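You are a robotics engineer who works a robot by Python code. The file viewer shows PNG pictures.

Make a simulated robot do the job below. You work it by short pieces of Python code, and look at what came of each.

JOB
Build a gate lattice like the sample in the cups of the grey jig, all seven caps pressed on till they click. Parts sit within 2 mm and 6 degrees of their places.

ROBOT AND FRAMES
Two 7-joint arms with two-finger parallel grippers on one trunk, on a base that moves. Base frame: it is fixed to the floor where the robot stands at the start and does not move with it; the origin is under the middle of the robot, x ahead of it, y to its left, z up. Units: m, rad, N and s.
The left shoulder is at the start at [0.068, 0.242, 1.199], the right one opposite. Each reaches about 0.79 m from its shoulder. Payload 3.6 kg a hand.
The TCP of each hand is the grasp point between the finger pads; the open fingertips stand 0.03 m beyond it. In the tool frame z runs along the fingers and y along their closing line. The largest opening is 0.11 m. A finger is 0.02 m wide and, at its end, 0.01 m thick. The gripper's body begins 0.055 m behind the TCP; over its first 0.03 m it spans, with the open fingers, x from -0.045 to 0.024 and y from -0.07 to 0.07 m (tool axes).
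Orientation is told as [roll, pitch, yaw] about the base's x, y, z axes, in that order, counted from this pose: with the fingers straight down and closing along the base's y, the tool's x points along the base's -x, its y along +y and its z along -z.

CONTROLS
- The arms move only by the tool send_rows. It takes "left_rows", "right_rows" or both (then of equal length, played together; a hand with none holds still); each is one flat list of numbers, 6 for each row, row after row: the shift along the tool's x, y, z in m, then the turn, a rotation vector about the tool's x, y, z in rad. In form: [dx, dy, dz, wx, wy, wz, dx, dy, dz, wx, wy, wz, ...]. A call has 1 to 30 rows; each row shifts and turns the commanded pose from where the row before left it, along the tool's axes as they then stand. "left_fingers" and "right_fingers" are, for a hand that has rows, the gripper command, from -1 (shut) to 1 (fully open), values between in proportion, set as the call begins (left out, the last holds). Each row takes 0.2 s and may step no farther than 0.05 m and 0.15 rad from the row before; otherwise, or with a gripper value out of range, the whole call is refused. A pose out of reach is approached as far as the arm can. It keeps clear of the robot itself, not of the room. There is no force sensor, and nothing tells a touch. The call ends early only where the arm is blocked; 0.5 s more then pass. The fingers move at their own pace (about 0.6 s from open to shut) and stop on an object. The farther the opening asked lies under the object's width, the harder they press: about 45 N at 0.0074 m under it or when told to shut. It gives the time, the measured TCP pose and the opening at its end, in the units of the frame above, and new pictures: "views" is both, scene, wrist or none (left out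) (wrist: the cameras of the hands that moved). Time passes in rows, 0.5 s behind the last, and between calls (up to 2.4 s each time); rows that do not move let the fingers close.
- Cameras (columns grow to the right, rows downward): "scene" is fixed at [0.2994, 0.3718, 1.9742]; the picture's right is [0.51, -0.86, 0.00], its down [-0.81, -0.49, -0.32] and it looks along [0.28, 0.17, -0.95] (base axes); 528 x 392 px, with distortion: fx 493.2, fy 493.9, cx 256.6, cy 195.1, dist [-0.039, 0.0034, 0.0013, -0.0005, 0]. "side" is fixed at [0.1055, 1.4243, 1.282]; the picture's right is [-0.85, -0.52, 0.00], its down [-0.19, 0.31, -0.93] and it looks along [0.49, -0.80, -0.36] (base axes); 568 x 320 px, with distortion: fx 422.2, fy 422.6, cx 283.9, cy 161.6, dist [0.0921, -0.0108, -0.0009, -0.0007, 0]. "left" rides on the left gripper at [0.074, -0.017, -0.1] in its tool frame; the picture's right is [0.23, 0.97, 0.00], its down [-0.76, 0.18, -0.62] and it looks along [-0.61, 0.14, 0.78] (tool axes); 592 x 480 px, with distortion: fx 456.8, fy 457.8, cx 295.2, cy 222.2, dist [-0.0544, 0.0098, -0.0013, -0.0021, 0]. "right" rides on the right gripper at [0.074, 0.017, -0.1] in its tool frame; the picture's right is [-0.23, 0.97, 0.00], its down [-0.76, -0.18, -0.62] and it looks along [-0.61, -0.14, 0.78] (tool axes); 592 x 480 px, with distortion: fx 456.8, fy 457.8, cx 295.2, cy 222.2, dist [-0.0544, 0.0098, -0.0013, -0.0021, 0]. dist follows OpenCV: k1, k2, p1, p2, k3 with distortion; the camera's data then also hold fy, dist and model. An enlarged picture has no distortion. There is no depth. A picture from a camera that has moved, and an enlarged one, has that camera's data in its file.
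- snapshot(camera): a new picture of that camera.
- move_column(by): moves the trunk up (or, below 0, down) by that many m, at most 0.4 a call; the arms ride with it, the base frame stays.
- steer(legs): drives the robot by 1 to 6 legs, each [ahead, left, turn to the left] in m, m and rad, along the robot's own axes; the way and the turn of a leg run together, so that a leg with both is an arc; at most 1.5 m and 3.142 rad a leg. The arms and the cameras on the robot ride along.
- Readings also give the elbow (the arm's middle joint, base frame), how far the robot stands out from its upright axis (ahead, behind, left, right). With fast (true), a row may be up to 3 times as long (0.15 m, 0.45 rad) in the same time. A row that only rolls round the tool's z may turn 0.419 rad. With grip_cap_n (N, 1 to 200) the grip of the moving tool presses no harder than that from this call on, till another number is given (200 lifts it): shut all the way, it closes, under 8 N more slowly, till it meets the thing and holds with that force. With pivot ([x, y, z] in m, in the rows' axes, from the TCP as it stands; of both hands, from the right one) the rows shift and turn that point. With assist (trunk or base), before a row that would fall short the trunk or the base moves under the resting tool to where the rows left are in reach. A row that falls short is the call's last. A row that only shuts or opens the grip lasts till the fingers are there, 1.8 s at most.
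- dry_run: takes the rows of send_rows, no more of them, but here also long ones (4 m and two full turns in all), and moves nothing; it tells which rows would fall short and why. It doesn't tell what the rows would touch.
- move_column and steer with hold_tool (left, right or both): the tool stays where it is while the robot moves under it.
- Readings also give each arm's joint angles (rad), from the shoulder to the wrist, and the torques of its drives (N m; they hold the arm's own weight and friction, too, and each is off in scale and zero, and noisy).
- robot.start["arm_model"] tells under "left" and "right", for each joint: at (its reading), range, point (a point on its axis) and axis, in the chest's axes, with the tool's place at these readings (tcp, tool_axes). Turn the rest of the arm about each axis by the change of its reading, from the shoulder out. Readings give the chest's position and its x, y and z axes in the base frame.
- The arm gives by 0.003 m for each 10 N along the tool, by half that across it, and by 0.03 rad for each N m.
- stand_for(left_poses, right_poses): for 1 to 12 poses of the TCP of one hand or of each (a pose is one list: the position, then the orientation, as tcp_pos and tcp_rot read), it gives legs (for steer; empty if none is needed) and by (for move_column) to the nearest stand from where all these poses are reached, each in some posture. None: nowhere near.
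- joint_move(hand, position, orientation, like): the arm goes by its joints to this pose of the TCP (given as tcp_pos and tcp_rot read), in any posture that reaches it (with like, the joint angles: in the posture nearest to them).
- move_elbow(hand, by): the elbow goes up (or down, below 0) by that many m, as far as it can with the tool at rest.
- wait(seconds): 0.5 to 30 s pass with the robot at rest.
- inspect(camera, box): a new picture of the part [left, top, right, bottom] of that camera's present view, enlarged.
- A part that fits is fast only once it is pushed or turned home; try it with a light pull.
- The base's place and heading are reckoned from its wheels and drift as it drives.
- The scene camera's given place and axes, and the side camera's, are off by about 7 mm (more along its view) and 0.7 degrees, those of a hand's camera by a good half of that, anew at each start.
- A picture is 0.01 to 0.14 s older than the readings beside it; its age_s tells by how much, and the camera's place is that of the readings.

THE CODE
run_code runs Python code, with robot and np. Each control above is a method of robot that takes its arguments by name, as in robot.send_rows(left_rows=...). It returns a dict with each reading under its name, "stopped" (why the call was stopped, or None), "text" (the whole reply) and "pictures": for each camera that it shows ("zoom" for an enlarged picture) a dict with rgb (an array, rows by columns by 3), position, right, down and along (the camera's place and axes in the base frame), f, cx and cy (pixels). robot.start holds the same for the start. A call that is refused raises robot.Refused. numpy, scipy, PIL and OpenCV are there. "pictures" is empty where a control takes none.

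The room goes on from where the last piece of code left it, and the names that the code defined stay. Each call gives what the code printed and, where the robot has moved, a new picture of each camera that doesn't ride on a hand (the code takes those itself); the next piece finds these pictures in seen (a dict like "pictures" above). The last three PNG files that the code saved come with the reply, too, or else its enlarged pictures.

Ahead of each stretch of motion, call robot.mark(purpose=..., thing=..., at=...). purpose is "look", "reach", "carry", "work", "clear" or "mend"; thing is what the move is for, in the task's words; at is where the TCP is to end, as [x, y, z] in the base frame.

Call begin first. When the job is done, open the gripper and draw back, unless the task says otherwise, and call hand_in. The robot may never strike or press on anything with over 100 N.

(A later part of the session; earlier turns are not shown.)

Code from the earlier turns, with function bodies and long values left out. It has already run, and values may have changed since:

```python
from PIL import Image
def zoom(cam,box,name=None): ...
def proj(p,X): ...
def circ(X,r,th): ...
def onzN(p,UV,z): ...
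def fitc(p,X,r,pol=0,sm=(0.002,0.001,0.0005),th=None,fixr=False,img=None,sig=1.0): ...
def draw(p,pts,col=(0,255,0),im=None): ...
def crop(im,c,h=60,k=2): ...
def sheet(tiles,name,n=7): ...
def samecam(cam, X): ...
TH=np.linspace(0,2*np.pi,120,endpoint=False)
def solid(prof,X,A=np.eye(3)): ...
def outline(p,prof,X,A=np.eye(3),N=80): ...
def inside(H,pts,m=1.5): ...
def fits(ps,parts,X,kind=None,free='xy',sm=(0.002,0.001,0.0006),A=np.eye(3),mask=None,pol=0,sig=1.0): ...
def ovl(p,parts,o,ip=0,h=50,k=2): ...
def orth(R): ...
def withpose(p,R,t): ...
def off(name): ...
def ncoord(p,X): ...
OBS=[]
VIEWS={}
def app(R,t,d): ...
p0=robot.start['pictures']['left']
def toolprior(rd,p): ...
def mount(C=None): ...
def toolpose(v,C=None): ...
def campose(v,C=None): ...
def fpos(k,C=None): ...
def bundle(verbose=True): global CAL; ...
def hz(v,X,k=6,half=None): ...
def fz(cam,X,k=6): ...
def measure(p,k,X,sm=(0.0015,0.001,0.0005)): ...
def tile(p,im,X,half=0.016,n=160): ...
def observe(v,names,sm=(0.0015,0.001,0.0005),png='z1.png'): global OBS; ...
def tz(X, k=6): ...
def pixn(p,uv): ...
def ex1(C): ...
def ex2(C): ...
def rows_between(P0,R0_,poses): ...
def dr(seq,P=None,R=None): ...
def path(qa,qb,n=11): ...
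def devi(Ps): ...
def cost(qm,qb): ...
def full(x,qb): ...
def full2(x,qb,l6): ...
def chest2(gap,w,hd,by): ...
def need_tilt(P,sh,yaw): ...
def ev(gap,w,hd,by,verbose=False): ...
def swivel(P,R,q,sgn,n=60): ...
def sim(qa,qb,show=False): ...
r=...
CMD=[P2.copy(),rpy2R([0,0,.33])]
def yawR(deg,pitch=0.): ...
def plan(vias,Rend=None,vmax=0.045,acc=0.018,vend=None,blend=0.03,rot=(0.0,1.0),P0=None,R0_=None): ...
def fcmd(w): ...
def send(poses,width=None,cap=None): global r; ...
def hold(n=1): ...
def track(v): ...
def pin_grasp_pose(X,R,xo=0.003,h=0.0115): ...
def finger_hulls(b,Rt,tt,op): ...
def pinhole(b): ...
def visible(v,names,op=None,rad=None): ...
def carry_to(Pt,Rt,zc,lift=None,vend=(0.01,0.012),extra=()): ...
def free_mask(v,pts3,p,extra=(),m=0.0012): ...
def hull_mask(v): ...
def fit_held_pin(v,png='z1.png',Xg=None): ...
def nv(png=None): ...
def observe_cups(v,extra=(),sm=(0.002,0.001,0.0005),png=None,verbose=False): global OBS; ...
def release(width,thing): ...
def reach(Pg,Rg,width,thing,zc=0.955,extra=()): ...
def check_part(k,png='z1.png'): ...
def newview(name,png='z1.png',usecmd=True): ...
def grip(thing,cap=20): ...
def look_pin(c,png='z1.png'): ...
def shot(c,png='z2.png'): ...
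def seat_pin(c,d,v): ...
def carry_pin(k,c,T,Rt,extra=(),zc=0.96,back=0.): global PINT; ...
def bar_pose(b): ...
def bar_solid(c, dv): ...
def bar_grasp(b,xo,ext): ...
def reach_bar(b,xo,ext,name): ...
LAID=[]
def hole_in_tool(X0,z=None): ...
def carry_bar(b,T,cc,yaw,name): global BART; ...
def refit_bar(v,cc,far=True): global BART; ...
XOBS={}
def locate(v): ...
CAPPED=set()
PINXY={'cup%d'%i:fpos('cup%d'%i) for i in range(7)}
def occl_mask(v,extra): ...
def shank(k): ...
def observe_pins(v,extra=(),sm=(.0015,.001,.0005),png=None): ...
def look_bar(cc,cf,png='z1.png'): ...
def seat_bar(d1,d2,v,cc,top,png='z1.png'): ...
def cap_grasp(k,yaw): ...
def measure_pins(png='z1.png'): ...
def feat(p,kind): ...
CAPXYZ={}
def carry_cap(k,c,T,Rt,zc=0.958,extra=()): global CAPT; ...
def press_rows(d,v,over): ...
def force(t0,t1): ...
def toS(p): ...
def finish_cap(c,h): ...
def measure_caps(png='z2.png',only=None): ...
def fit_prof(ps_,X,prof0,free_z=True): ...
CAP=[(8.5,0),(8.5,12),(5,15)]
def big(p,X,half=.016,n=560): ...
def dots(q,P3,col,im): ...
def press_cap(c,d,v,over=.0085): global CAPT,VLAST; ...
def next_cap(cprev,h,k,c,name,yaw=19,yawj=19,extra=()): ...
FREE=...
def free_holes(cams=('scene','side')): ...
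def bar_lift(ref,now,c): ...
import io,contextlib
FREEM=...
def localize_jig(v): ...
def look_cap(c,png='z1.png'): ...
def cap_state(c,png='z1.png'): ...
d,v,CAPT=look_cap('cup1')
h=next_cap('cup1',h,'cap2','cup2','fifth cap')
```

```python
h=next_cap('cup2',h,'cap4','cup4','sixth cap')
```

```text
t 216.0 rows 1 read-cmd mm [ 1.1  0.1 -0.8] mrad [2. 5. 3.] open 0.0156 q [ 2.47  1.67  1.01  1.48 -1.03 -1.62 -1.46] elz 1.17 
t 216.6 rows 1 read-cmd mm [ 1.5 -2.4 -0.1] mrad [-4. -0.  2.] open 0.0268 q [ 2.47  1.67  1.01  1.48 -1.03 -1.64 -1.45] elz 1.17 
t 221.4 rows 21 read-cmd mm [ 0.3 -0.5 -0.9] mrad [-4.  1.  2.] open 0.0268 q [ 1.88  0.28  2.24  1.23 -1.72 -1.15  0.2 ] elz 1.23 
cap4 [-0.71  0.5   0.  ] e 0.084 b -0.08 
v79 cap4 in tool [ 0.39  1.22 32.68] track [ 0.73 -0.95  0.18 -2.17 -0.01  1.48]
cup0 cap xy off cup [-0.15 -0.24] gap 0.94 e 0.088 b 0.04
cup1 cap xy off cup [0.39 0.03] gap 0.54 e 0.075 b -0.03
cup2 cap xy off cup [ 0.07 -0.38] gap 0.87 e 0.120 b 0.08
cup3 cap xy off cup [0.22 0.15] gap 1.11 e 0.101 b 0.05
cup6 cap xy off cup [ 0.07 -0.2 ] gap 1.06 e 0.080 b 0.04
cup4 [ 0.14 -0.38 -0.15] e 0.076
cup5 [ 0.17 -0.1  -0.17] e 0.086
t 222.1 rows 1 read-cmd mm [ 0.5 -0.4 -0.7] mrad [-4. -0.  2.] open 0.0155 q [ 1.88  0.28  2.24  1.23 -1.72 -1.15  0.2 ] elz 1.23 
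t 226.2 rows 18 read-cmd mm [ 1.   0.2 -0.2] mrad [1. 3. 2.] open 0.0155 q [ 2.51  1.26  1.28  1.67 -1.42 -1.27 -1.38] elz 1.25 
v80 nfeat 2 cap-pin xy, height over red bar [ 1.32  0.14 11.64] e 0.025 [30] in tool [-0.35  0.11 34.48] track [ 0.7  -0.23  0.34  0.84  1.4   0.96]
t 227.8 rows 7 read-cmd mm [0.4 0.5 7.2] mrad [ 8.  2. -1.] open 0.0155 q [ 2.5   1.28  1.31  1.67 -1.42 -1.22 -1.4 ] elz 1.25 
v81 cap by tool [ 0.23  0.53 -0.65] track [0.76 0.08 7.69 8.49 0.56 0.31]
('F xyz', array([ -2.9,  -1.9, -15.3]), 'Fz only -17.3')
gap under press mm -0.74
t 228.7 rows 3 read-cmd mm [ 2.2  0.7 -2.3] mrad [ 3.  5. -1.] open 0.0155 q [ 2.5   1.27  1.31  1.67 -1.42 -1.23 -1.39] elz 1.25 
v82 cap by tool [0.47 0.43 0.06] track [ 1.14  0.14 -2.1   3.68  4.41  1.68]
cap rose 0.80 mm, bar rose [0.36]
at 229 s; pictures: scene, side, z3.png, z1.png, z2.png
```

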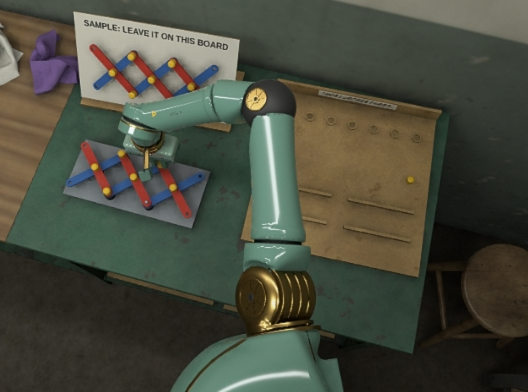

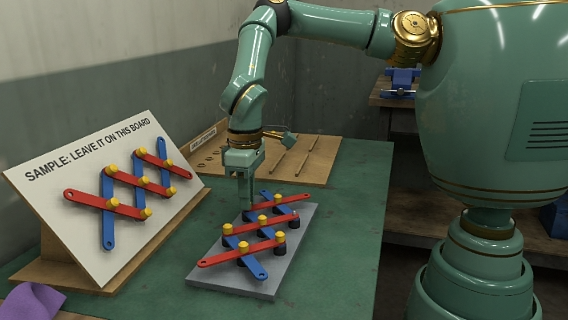

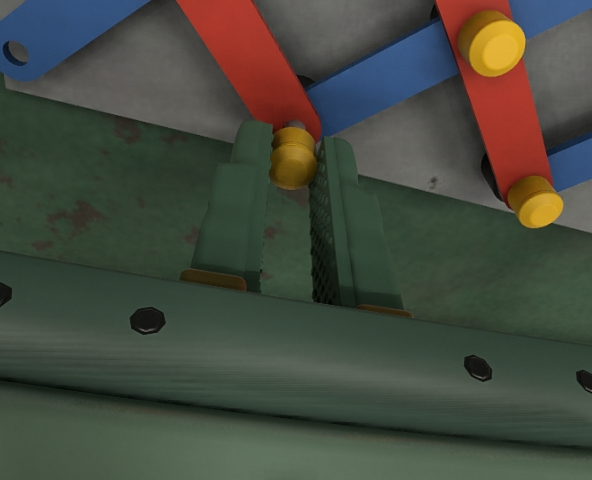

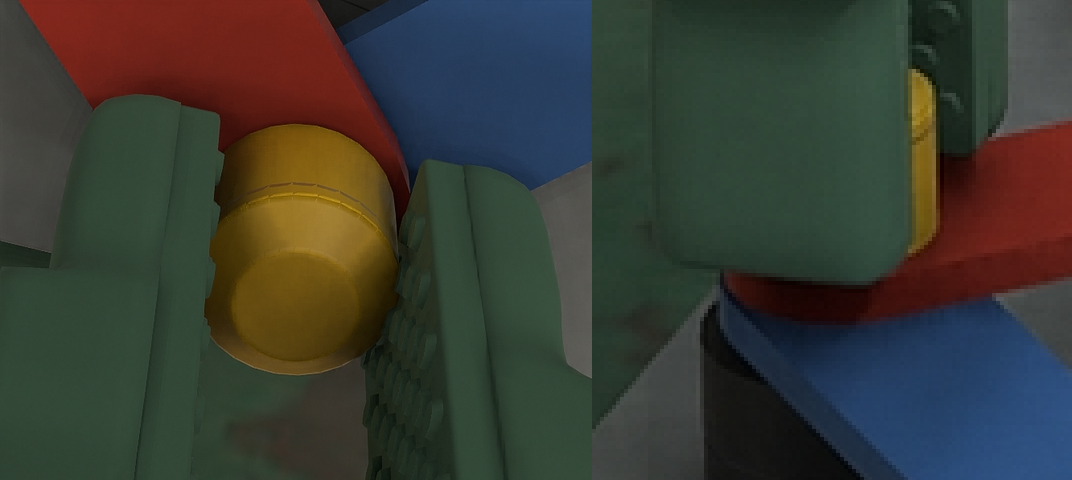

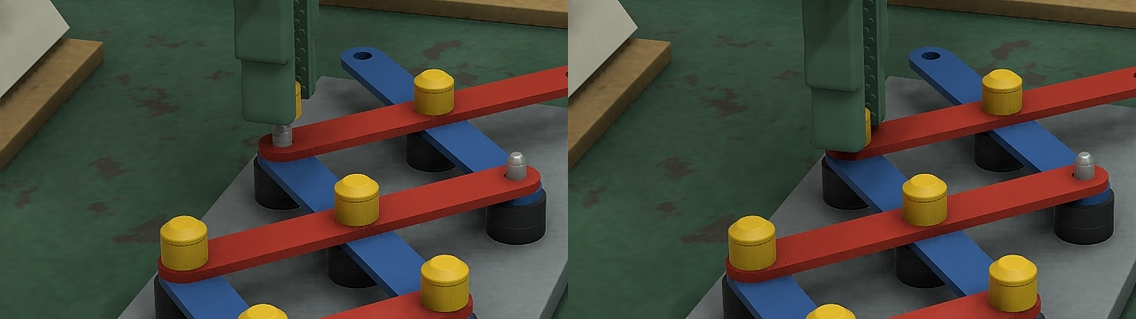

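```python
h=next_cap('cup4',np.array([0,0,.002]),'cap5','cup5','seventh cap')
```

```text
t 229.1 rows 1 read-cmd mm [2.2 0.6 0.2] mrad [ 5.  6. -1.] open 0.0155 q [ 2.5   1.27  1.31  1.67 -1.42 -1.23 -1.39] elz 1.25 
t 229.7 rows 1 read-cmd mm [ 1.3 -1.4  0. ] mrad [-3.  1.  2.] open 0.0273 q [ 2.51  1.28  1.3   1.66 -1.42 -1.24 -1.39] elz 1.25 
t 234.0 rows 19 read-cmd mm [ 0.5 -1.4  0.1] mrad [-3. -1.  2.] open 0.0273 q [ 1.94  0.07  2.26  1.46 -1.66 -1.08  0.16] elz 1.25 
cap5 [-1.27  1.02  0.  ] e 0.185 b -0.19 BAD
v83 cap5 in tool [ 0.76  2.44 32.84] track [ 0.46 -0.85  0.34 -1.28 -0.49  1.37]
cup0 cap xy off cup [-0.16 -0.23] gap 0.90 e 0.082 b 0.03
cup1 cap xy off cup [0.4  0.04] gap 0.54 e 0.079 b -0.03
cup2 cap xy off cup [ 0.07 -0.39] gap 0.88 e 0.122 b 0.09
cup3 cap xy off cup [0.21 0.13] gap 1.11 e 0.078 b 0.04
cup4 cap xy off cup [ 0.3  -0.27] gap 0.71 e 0.104 b -0.03
cup6 cap xy off cup [ 0.05 -0.19] gap 1.07 e 0.081 b 0.03
cup5 [ 0.17 -0.1  -0.16] e 0.092
Traceback (most recent call last):
  File "code105", line 1, in <module>
    h=next_cap('cup4',np.array([0,0,.002]),'cap5','cup5','seventh cap')
  File "code98", line 22, in next_cap
    T,v=check_part(k,'z3.png');measure_caps('z1.png');measure_pins('z2.png');assert abs(T[1])<.002 and abs(T[0])<.002
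                                                                                    ^^^^^^^^^^^^^^^^^^^^^^^^^^^^^^^^^
AssertionError
at 234 s; pictures: scene, side, z3.png, z1.png, z2.png
```

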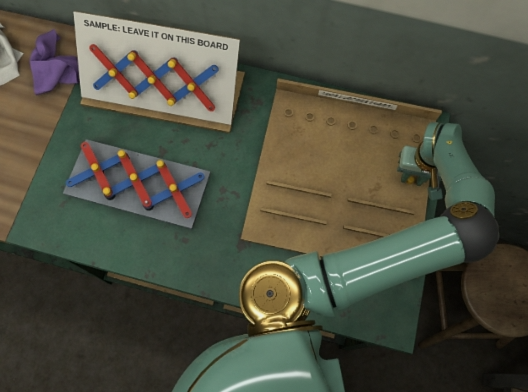

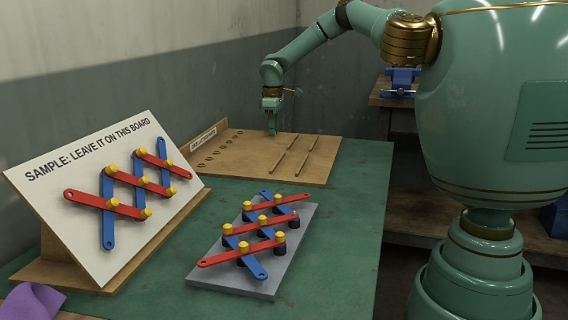

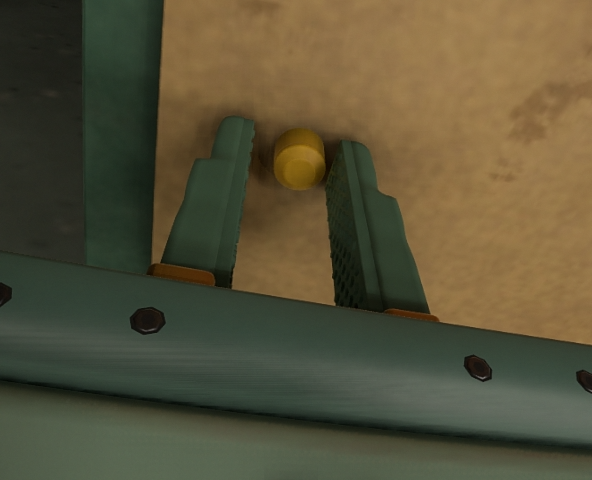

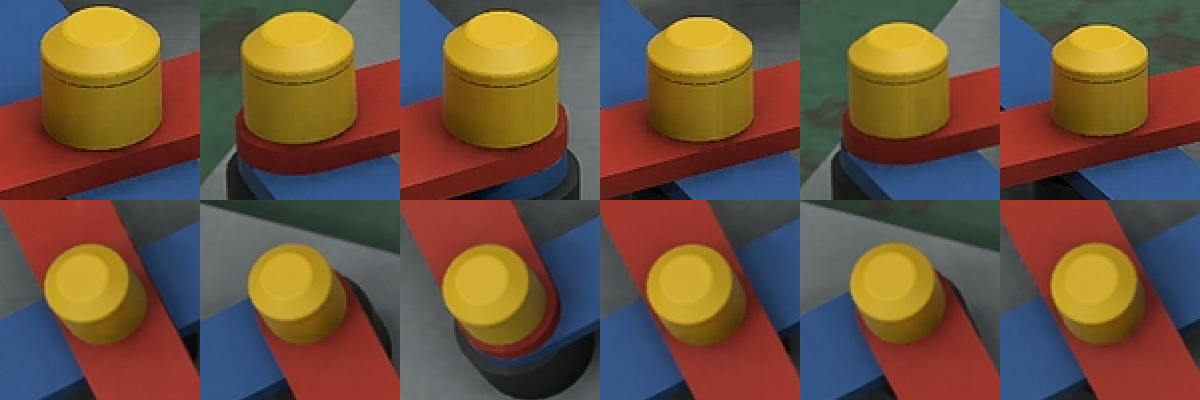

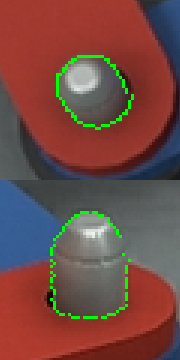

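```python
Pg=CMD[0]+CMD[1]@[0,.002,0];robot.mark(purpose='reach',thing='seventh cap',at=Pg.tolist())
send([(Pg,CMD[1].copy())],width=0,cap=200)
if r['left_opening']>0.018: send(hold(1),width=0)
assert 0.013<r['left_opening']<0.018
d,v=carry_cap('cap5','cup5',np.array([0.0003,0,0.0336]),yawR(19),zc=.96);assert np.linalg.norm(d[:2])<.0025
```

```text
t 234.5 rows 1 read-cmd mm [ 0.8 -2.4  0.7] mrad [-5. -2.  2.] open 0.0153 q [ 1.94  0.07  2.26  1.47 -1.66 -1.08  0.16] elz 1.25 
t 238.9 rows 19 read-cmd mm [ 1.6 -1.1 -0.8] mrad [ 0. -1.  2.] open 0.0153 q [ 2.34  1.35  1.3   1.92 -1.17 -1.41 -1.7 ] elz 1.23 
v84 nfeat 4 cap-pin xy, height over red bar [ 1.89 -0.59 11.88] e 0.036 [29] in tool [-0.45  0.08 34.82] track [ 1.21 -0.92  0.61  0.25 -0.03  1.26]
at 239 s; pictures: scene, side, z3.png, z1.png
```

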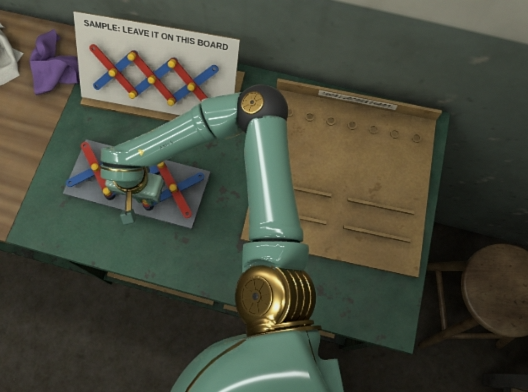

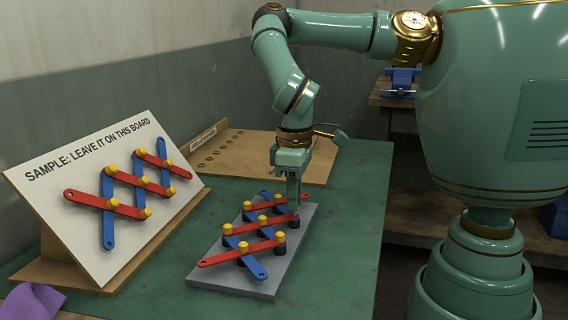

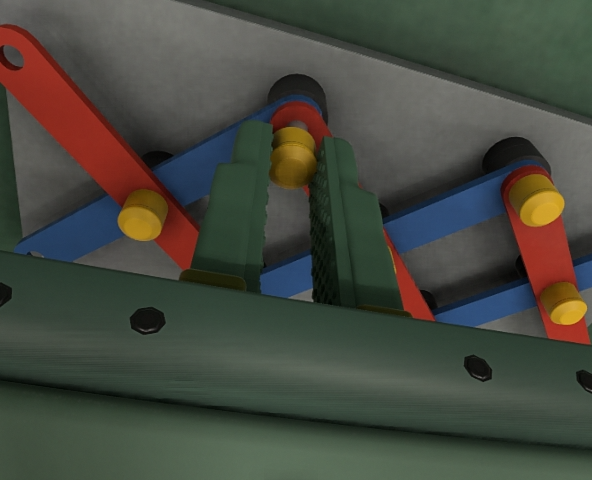

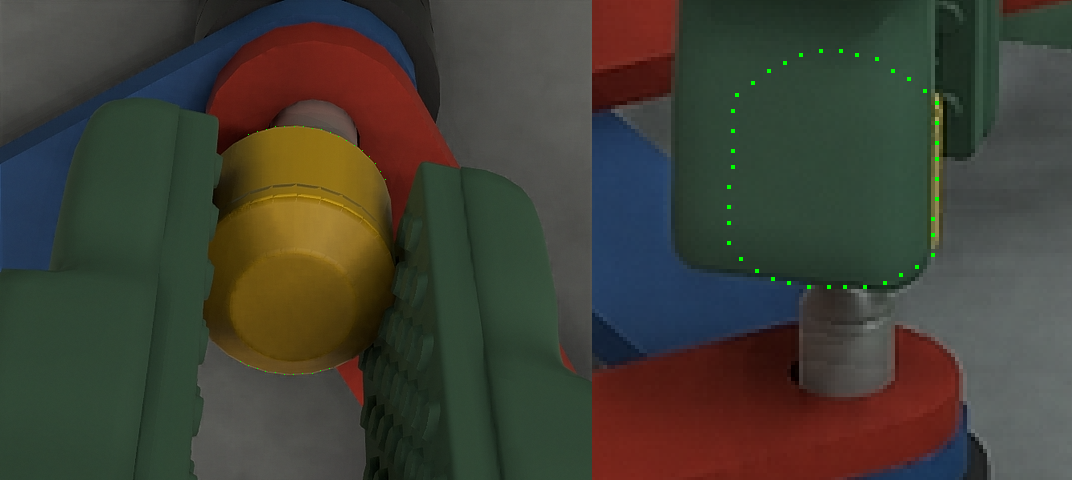

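```python
adj=np.array([.00035,-.00008,-.0006]);CAPT=CAPT+adj;d=d+CMD[1]@adj
h=press_cap('cup5',d,v)
```

```text
t 240.3 rows 7 read-cmd mm [ 1.3 -1.2  8.7] mrad [5. 1. 1.] open 0.0153 q [ 2.35  1.37  1.33  1.9  -1.17 -1.37 -1.72] elz 1.23 
v85 cap by tool [-0.1  -0.28  0.75] track [ 0.89 -1.21  9.36  5.83  0.66  1.01]
('F xyz', array([ -4.1,   3.6, -21.8]), 'Fz only -18.6')
gap under press mm 0.74
t 241.3 rows 3 read-cmd mm [ 1.6 -0.4 -2.2] mrad [3. 1. 1.] open 0.0153 q [ 2.35  1.37  1.32  1.91 -1.17 -1.38 -1.72] elz 1.23 
v86 cap by tool [ 0.11 -0.13  2.52] track [ 1.09 -0.9  -1.12  1.14  0.54  2.08]
cap rose 1.78 mm, bar rose [1.75]
at 241 s; pictures: scene, side, z1.png, z2.png
```

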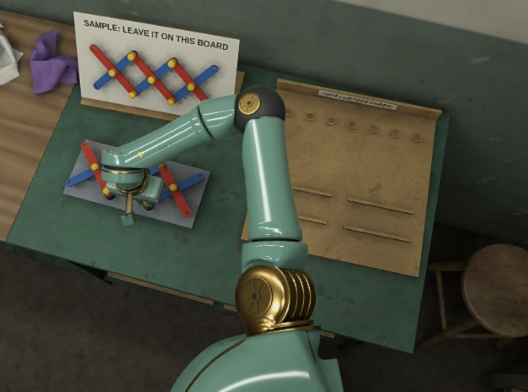

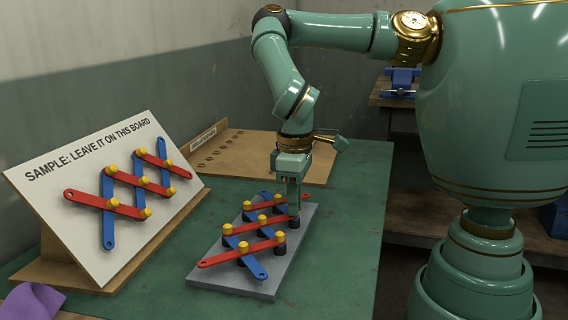

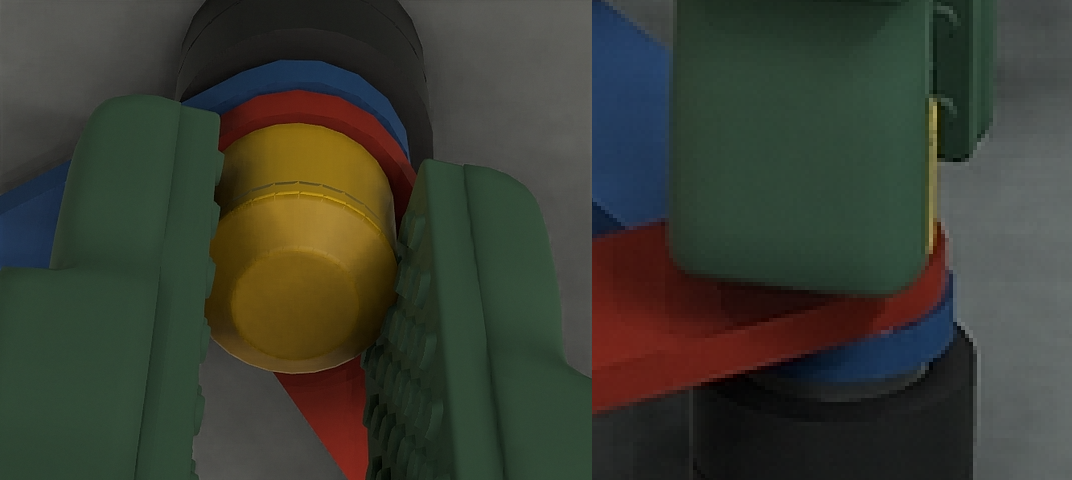

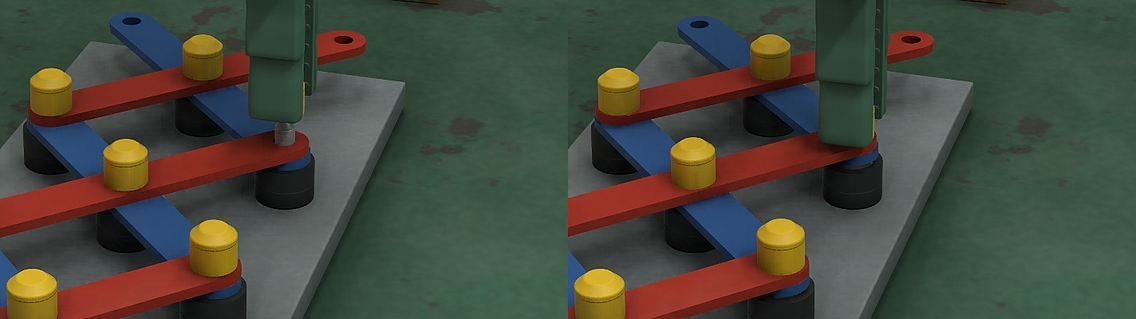

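```python
finish_cap('cup5',h)
Pe=np.array([0.62,0.60,1.03]);robot.mark(purpose='clear',thing='finished gate lattice',at=Pe.tolist())
a=CMD[0].copy();a[2]=.98
send(plan([a,Pe],blend=0.03),width=0.11)
measure_caps('z1.png');free_holes()
for k in sorted(CAPPED):
    X=fpos(k)+[0,0,.008];print(k,fit_prof([fz(c,X+[0,0,.007],6) for c in('side','scene')],X+[0,0,.0005],CAP))
a=fz('side',fpos('cup3'),3.2)['rgb'];b=fz('side',fpos('cup3')+[0,0,.003],6)['rgb'];c=fz('side',fpos('cup2')+[0,0,.003],6)['rgb'];e=fz('side',fpos('cup4')+[0,0,.003],6)['rgb']
Image.fromarray(np.vstack([np.hstack([a,b]),np.hstack([c,e])])).save('z2.png')
Image.fromarray(zoom('scene',[30,0,290,240])['rgb']).resize((1056,786),Image.BICUBIC).save('z3.png')
```

```text
t 241.7 rows 1 read-cmd mm [ 0.5 -1.3 -0.3] mrad [3. 1. 1.] open 0.0153 q [ 2.35  1.37  1.32  1.91 -1.17 -1.38 -1.72] elz 1.23 
t 242.3 rows 1 read-cmd mm [ 0.9 -1.3 -0.5] mrad [3. 1. 1.] open 0.0275 q [ 2.35  1.37  1.32  1.91 -1.17 -1.37 -1.72] elz 1.23 
t 244.7 rows 9 read-cmd mm [ 1.  -1.3  0.9] mrad [-3. -0.  1.] open 0.1096 q [ 2.19  0.47  1.5   2.3  -1.41 -1.39 -1.15] elz 1.33 
cup0 cap xy off cup [-0.15 -0.23] gap 0.91 e 0.087 b 0.03
cup1 cap xy off cup [0.37 0.04] gap 0.56 e 0.083 b -0.04
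cup2 cap xy off cup [ 0.04 -0.32] gap 0.83 e 0.121 b 0.07
cup3 cap xy off cup [0.18 0.06] gap 1.16 e 0.083 b 0.04
cup4 cap xy off cup [ 0.15 -0.11] gap 0.69 e 0.098 b -0.02
cup5 cap xy off cup [ 0.04 -0.2 ] gap 0.95 e 0.143 b 0.11
cup6 cap xy off cup [ 0.06 -0.2 ] gap 1.14 e 0.078 b 0.03
b1 [-0.05 -0.58  0.31] miss 0.04
b3 [-0.43 -0.64  0.38] miss 0.01
r1 [-0.32 -0.35  0.29] miss 0.03
r3 [ 0.16 -0.42  0.33] miss 0.04
cup0 (array([-0.15, -0.22,  0.15,  8.47, 12.41,  4.44, 16.02]), np.float64(0.079))
cup1 (array([ 0.35,  0.07,  0.01,  8.47, 11.88,  5.44, 15.47]), np.float64(0.053))
cup2 (array([ 0.04, -0.28,  0.06,  8.51, 12.52,  4.67, 15.86]), np.float64(0.083))
cup3 (array([ 0.16,  0.18,  0.13,  8.49, 12.4 ,  4.85, 15.87]), np.float64(0.076))
cup4 (array([ 0.12, -0.05, -0.15,  8.4 , 12.4 ,  5.11, 15.74]), np.float64(0.062))
cup5 (array([ 0.1 , -0.16,  0.04,  8.53, 12.63,  4.8 , 15.82]), np.float64(0.076))
cup6 (array([ 0.06, -0.13,  0.02,  8.45, 12.75,  5.29, 15.61]), np.float64(0.066))
at 245 s; pictures: scene, side, z1.png, z2.png, z3.png
```

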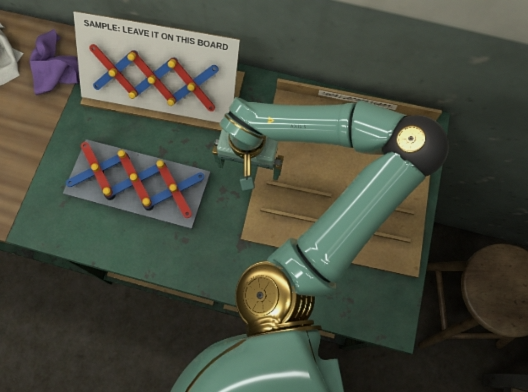

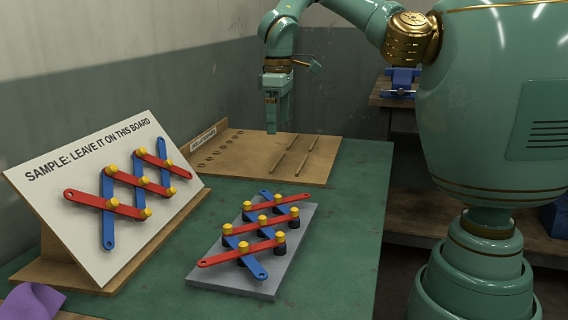

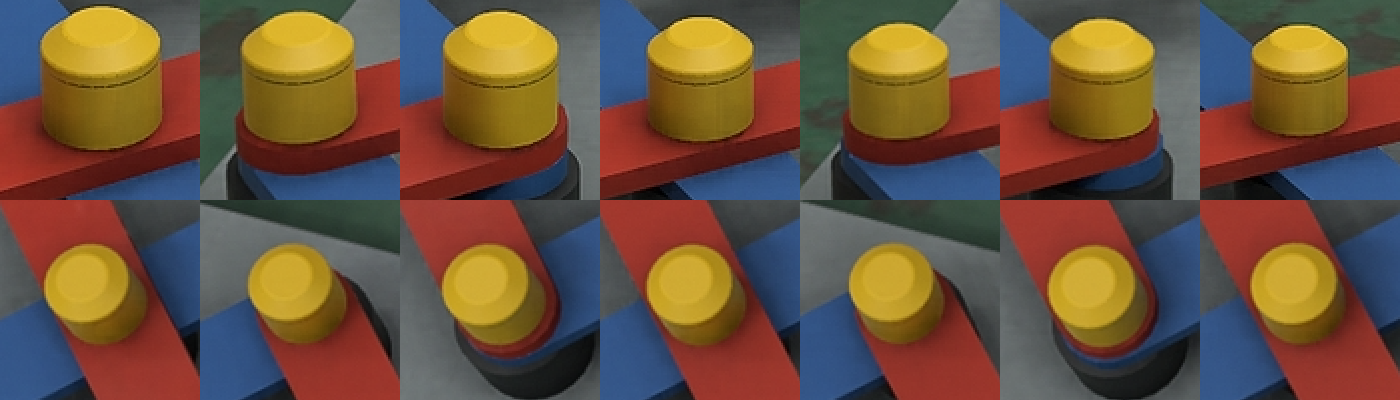

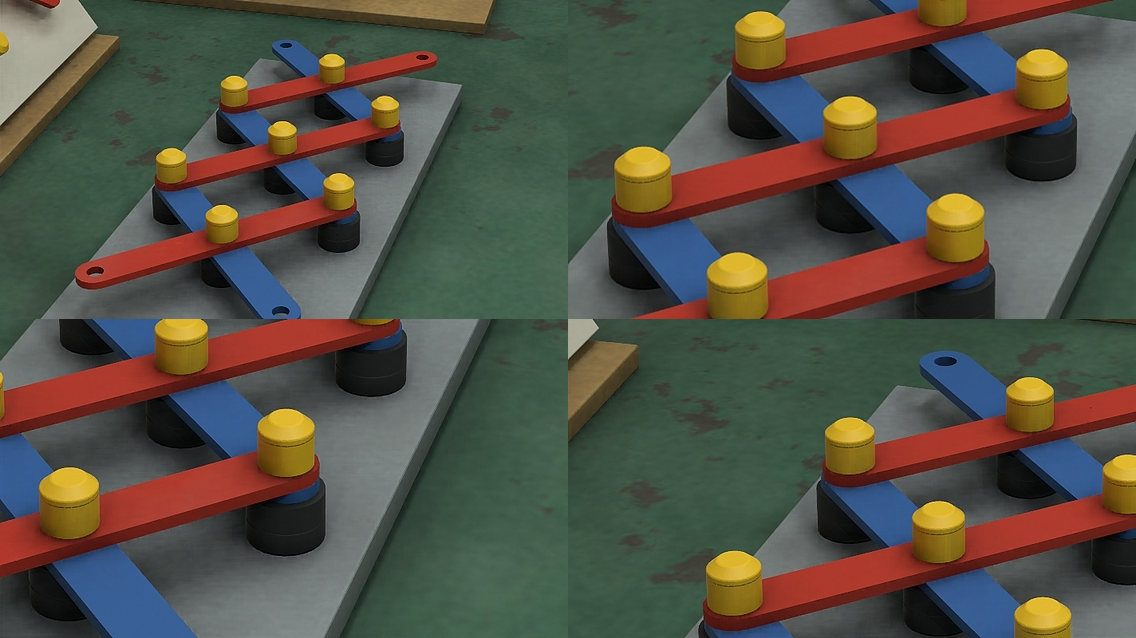

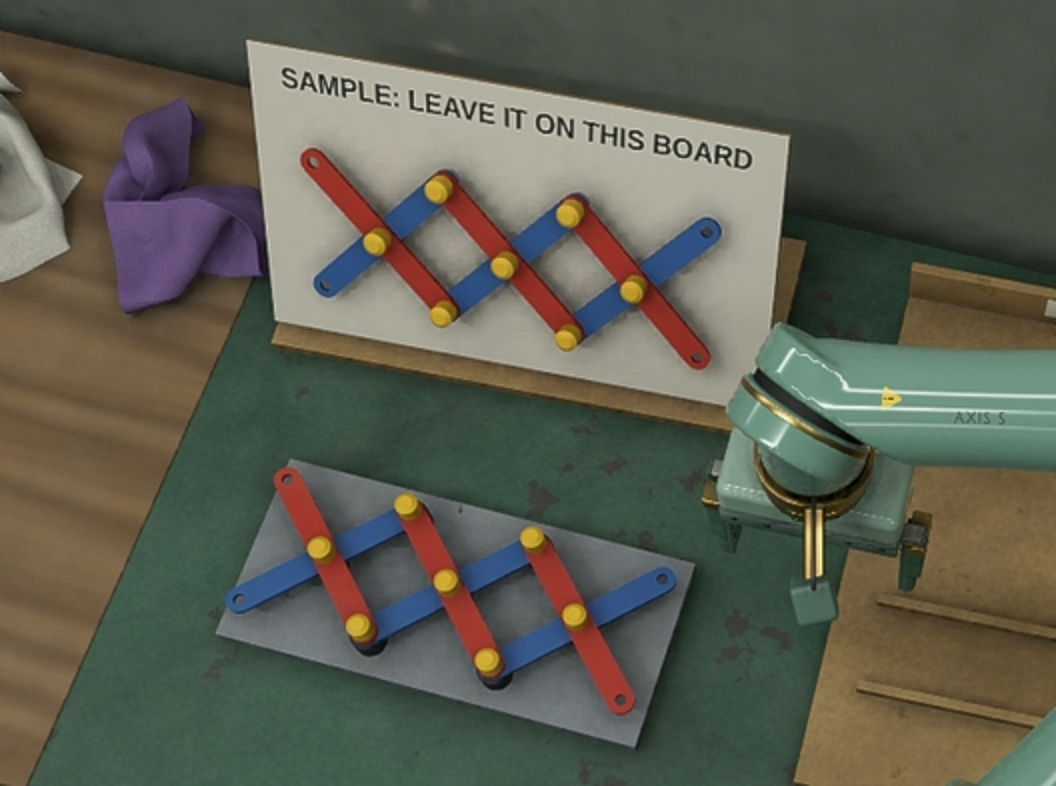

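Request:
hand_in()

```text
Handed in.
```

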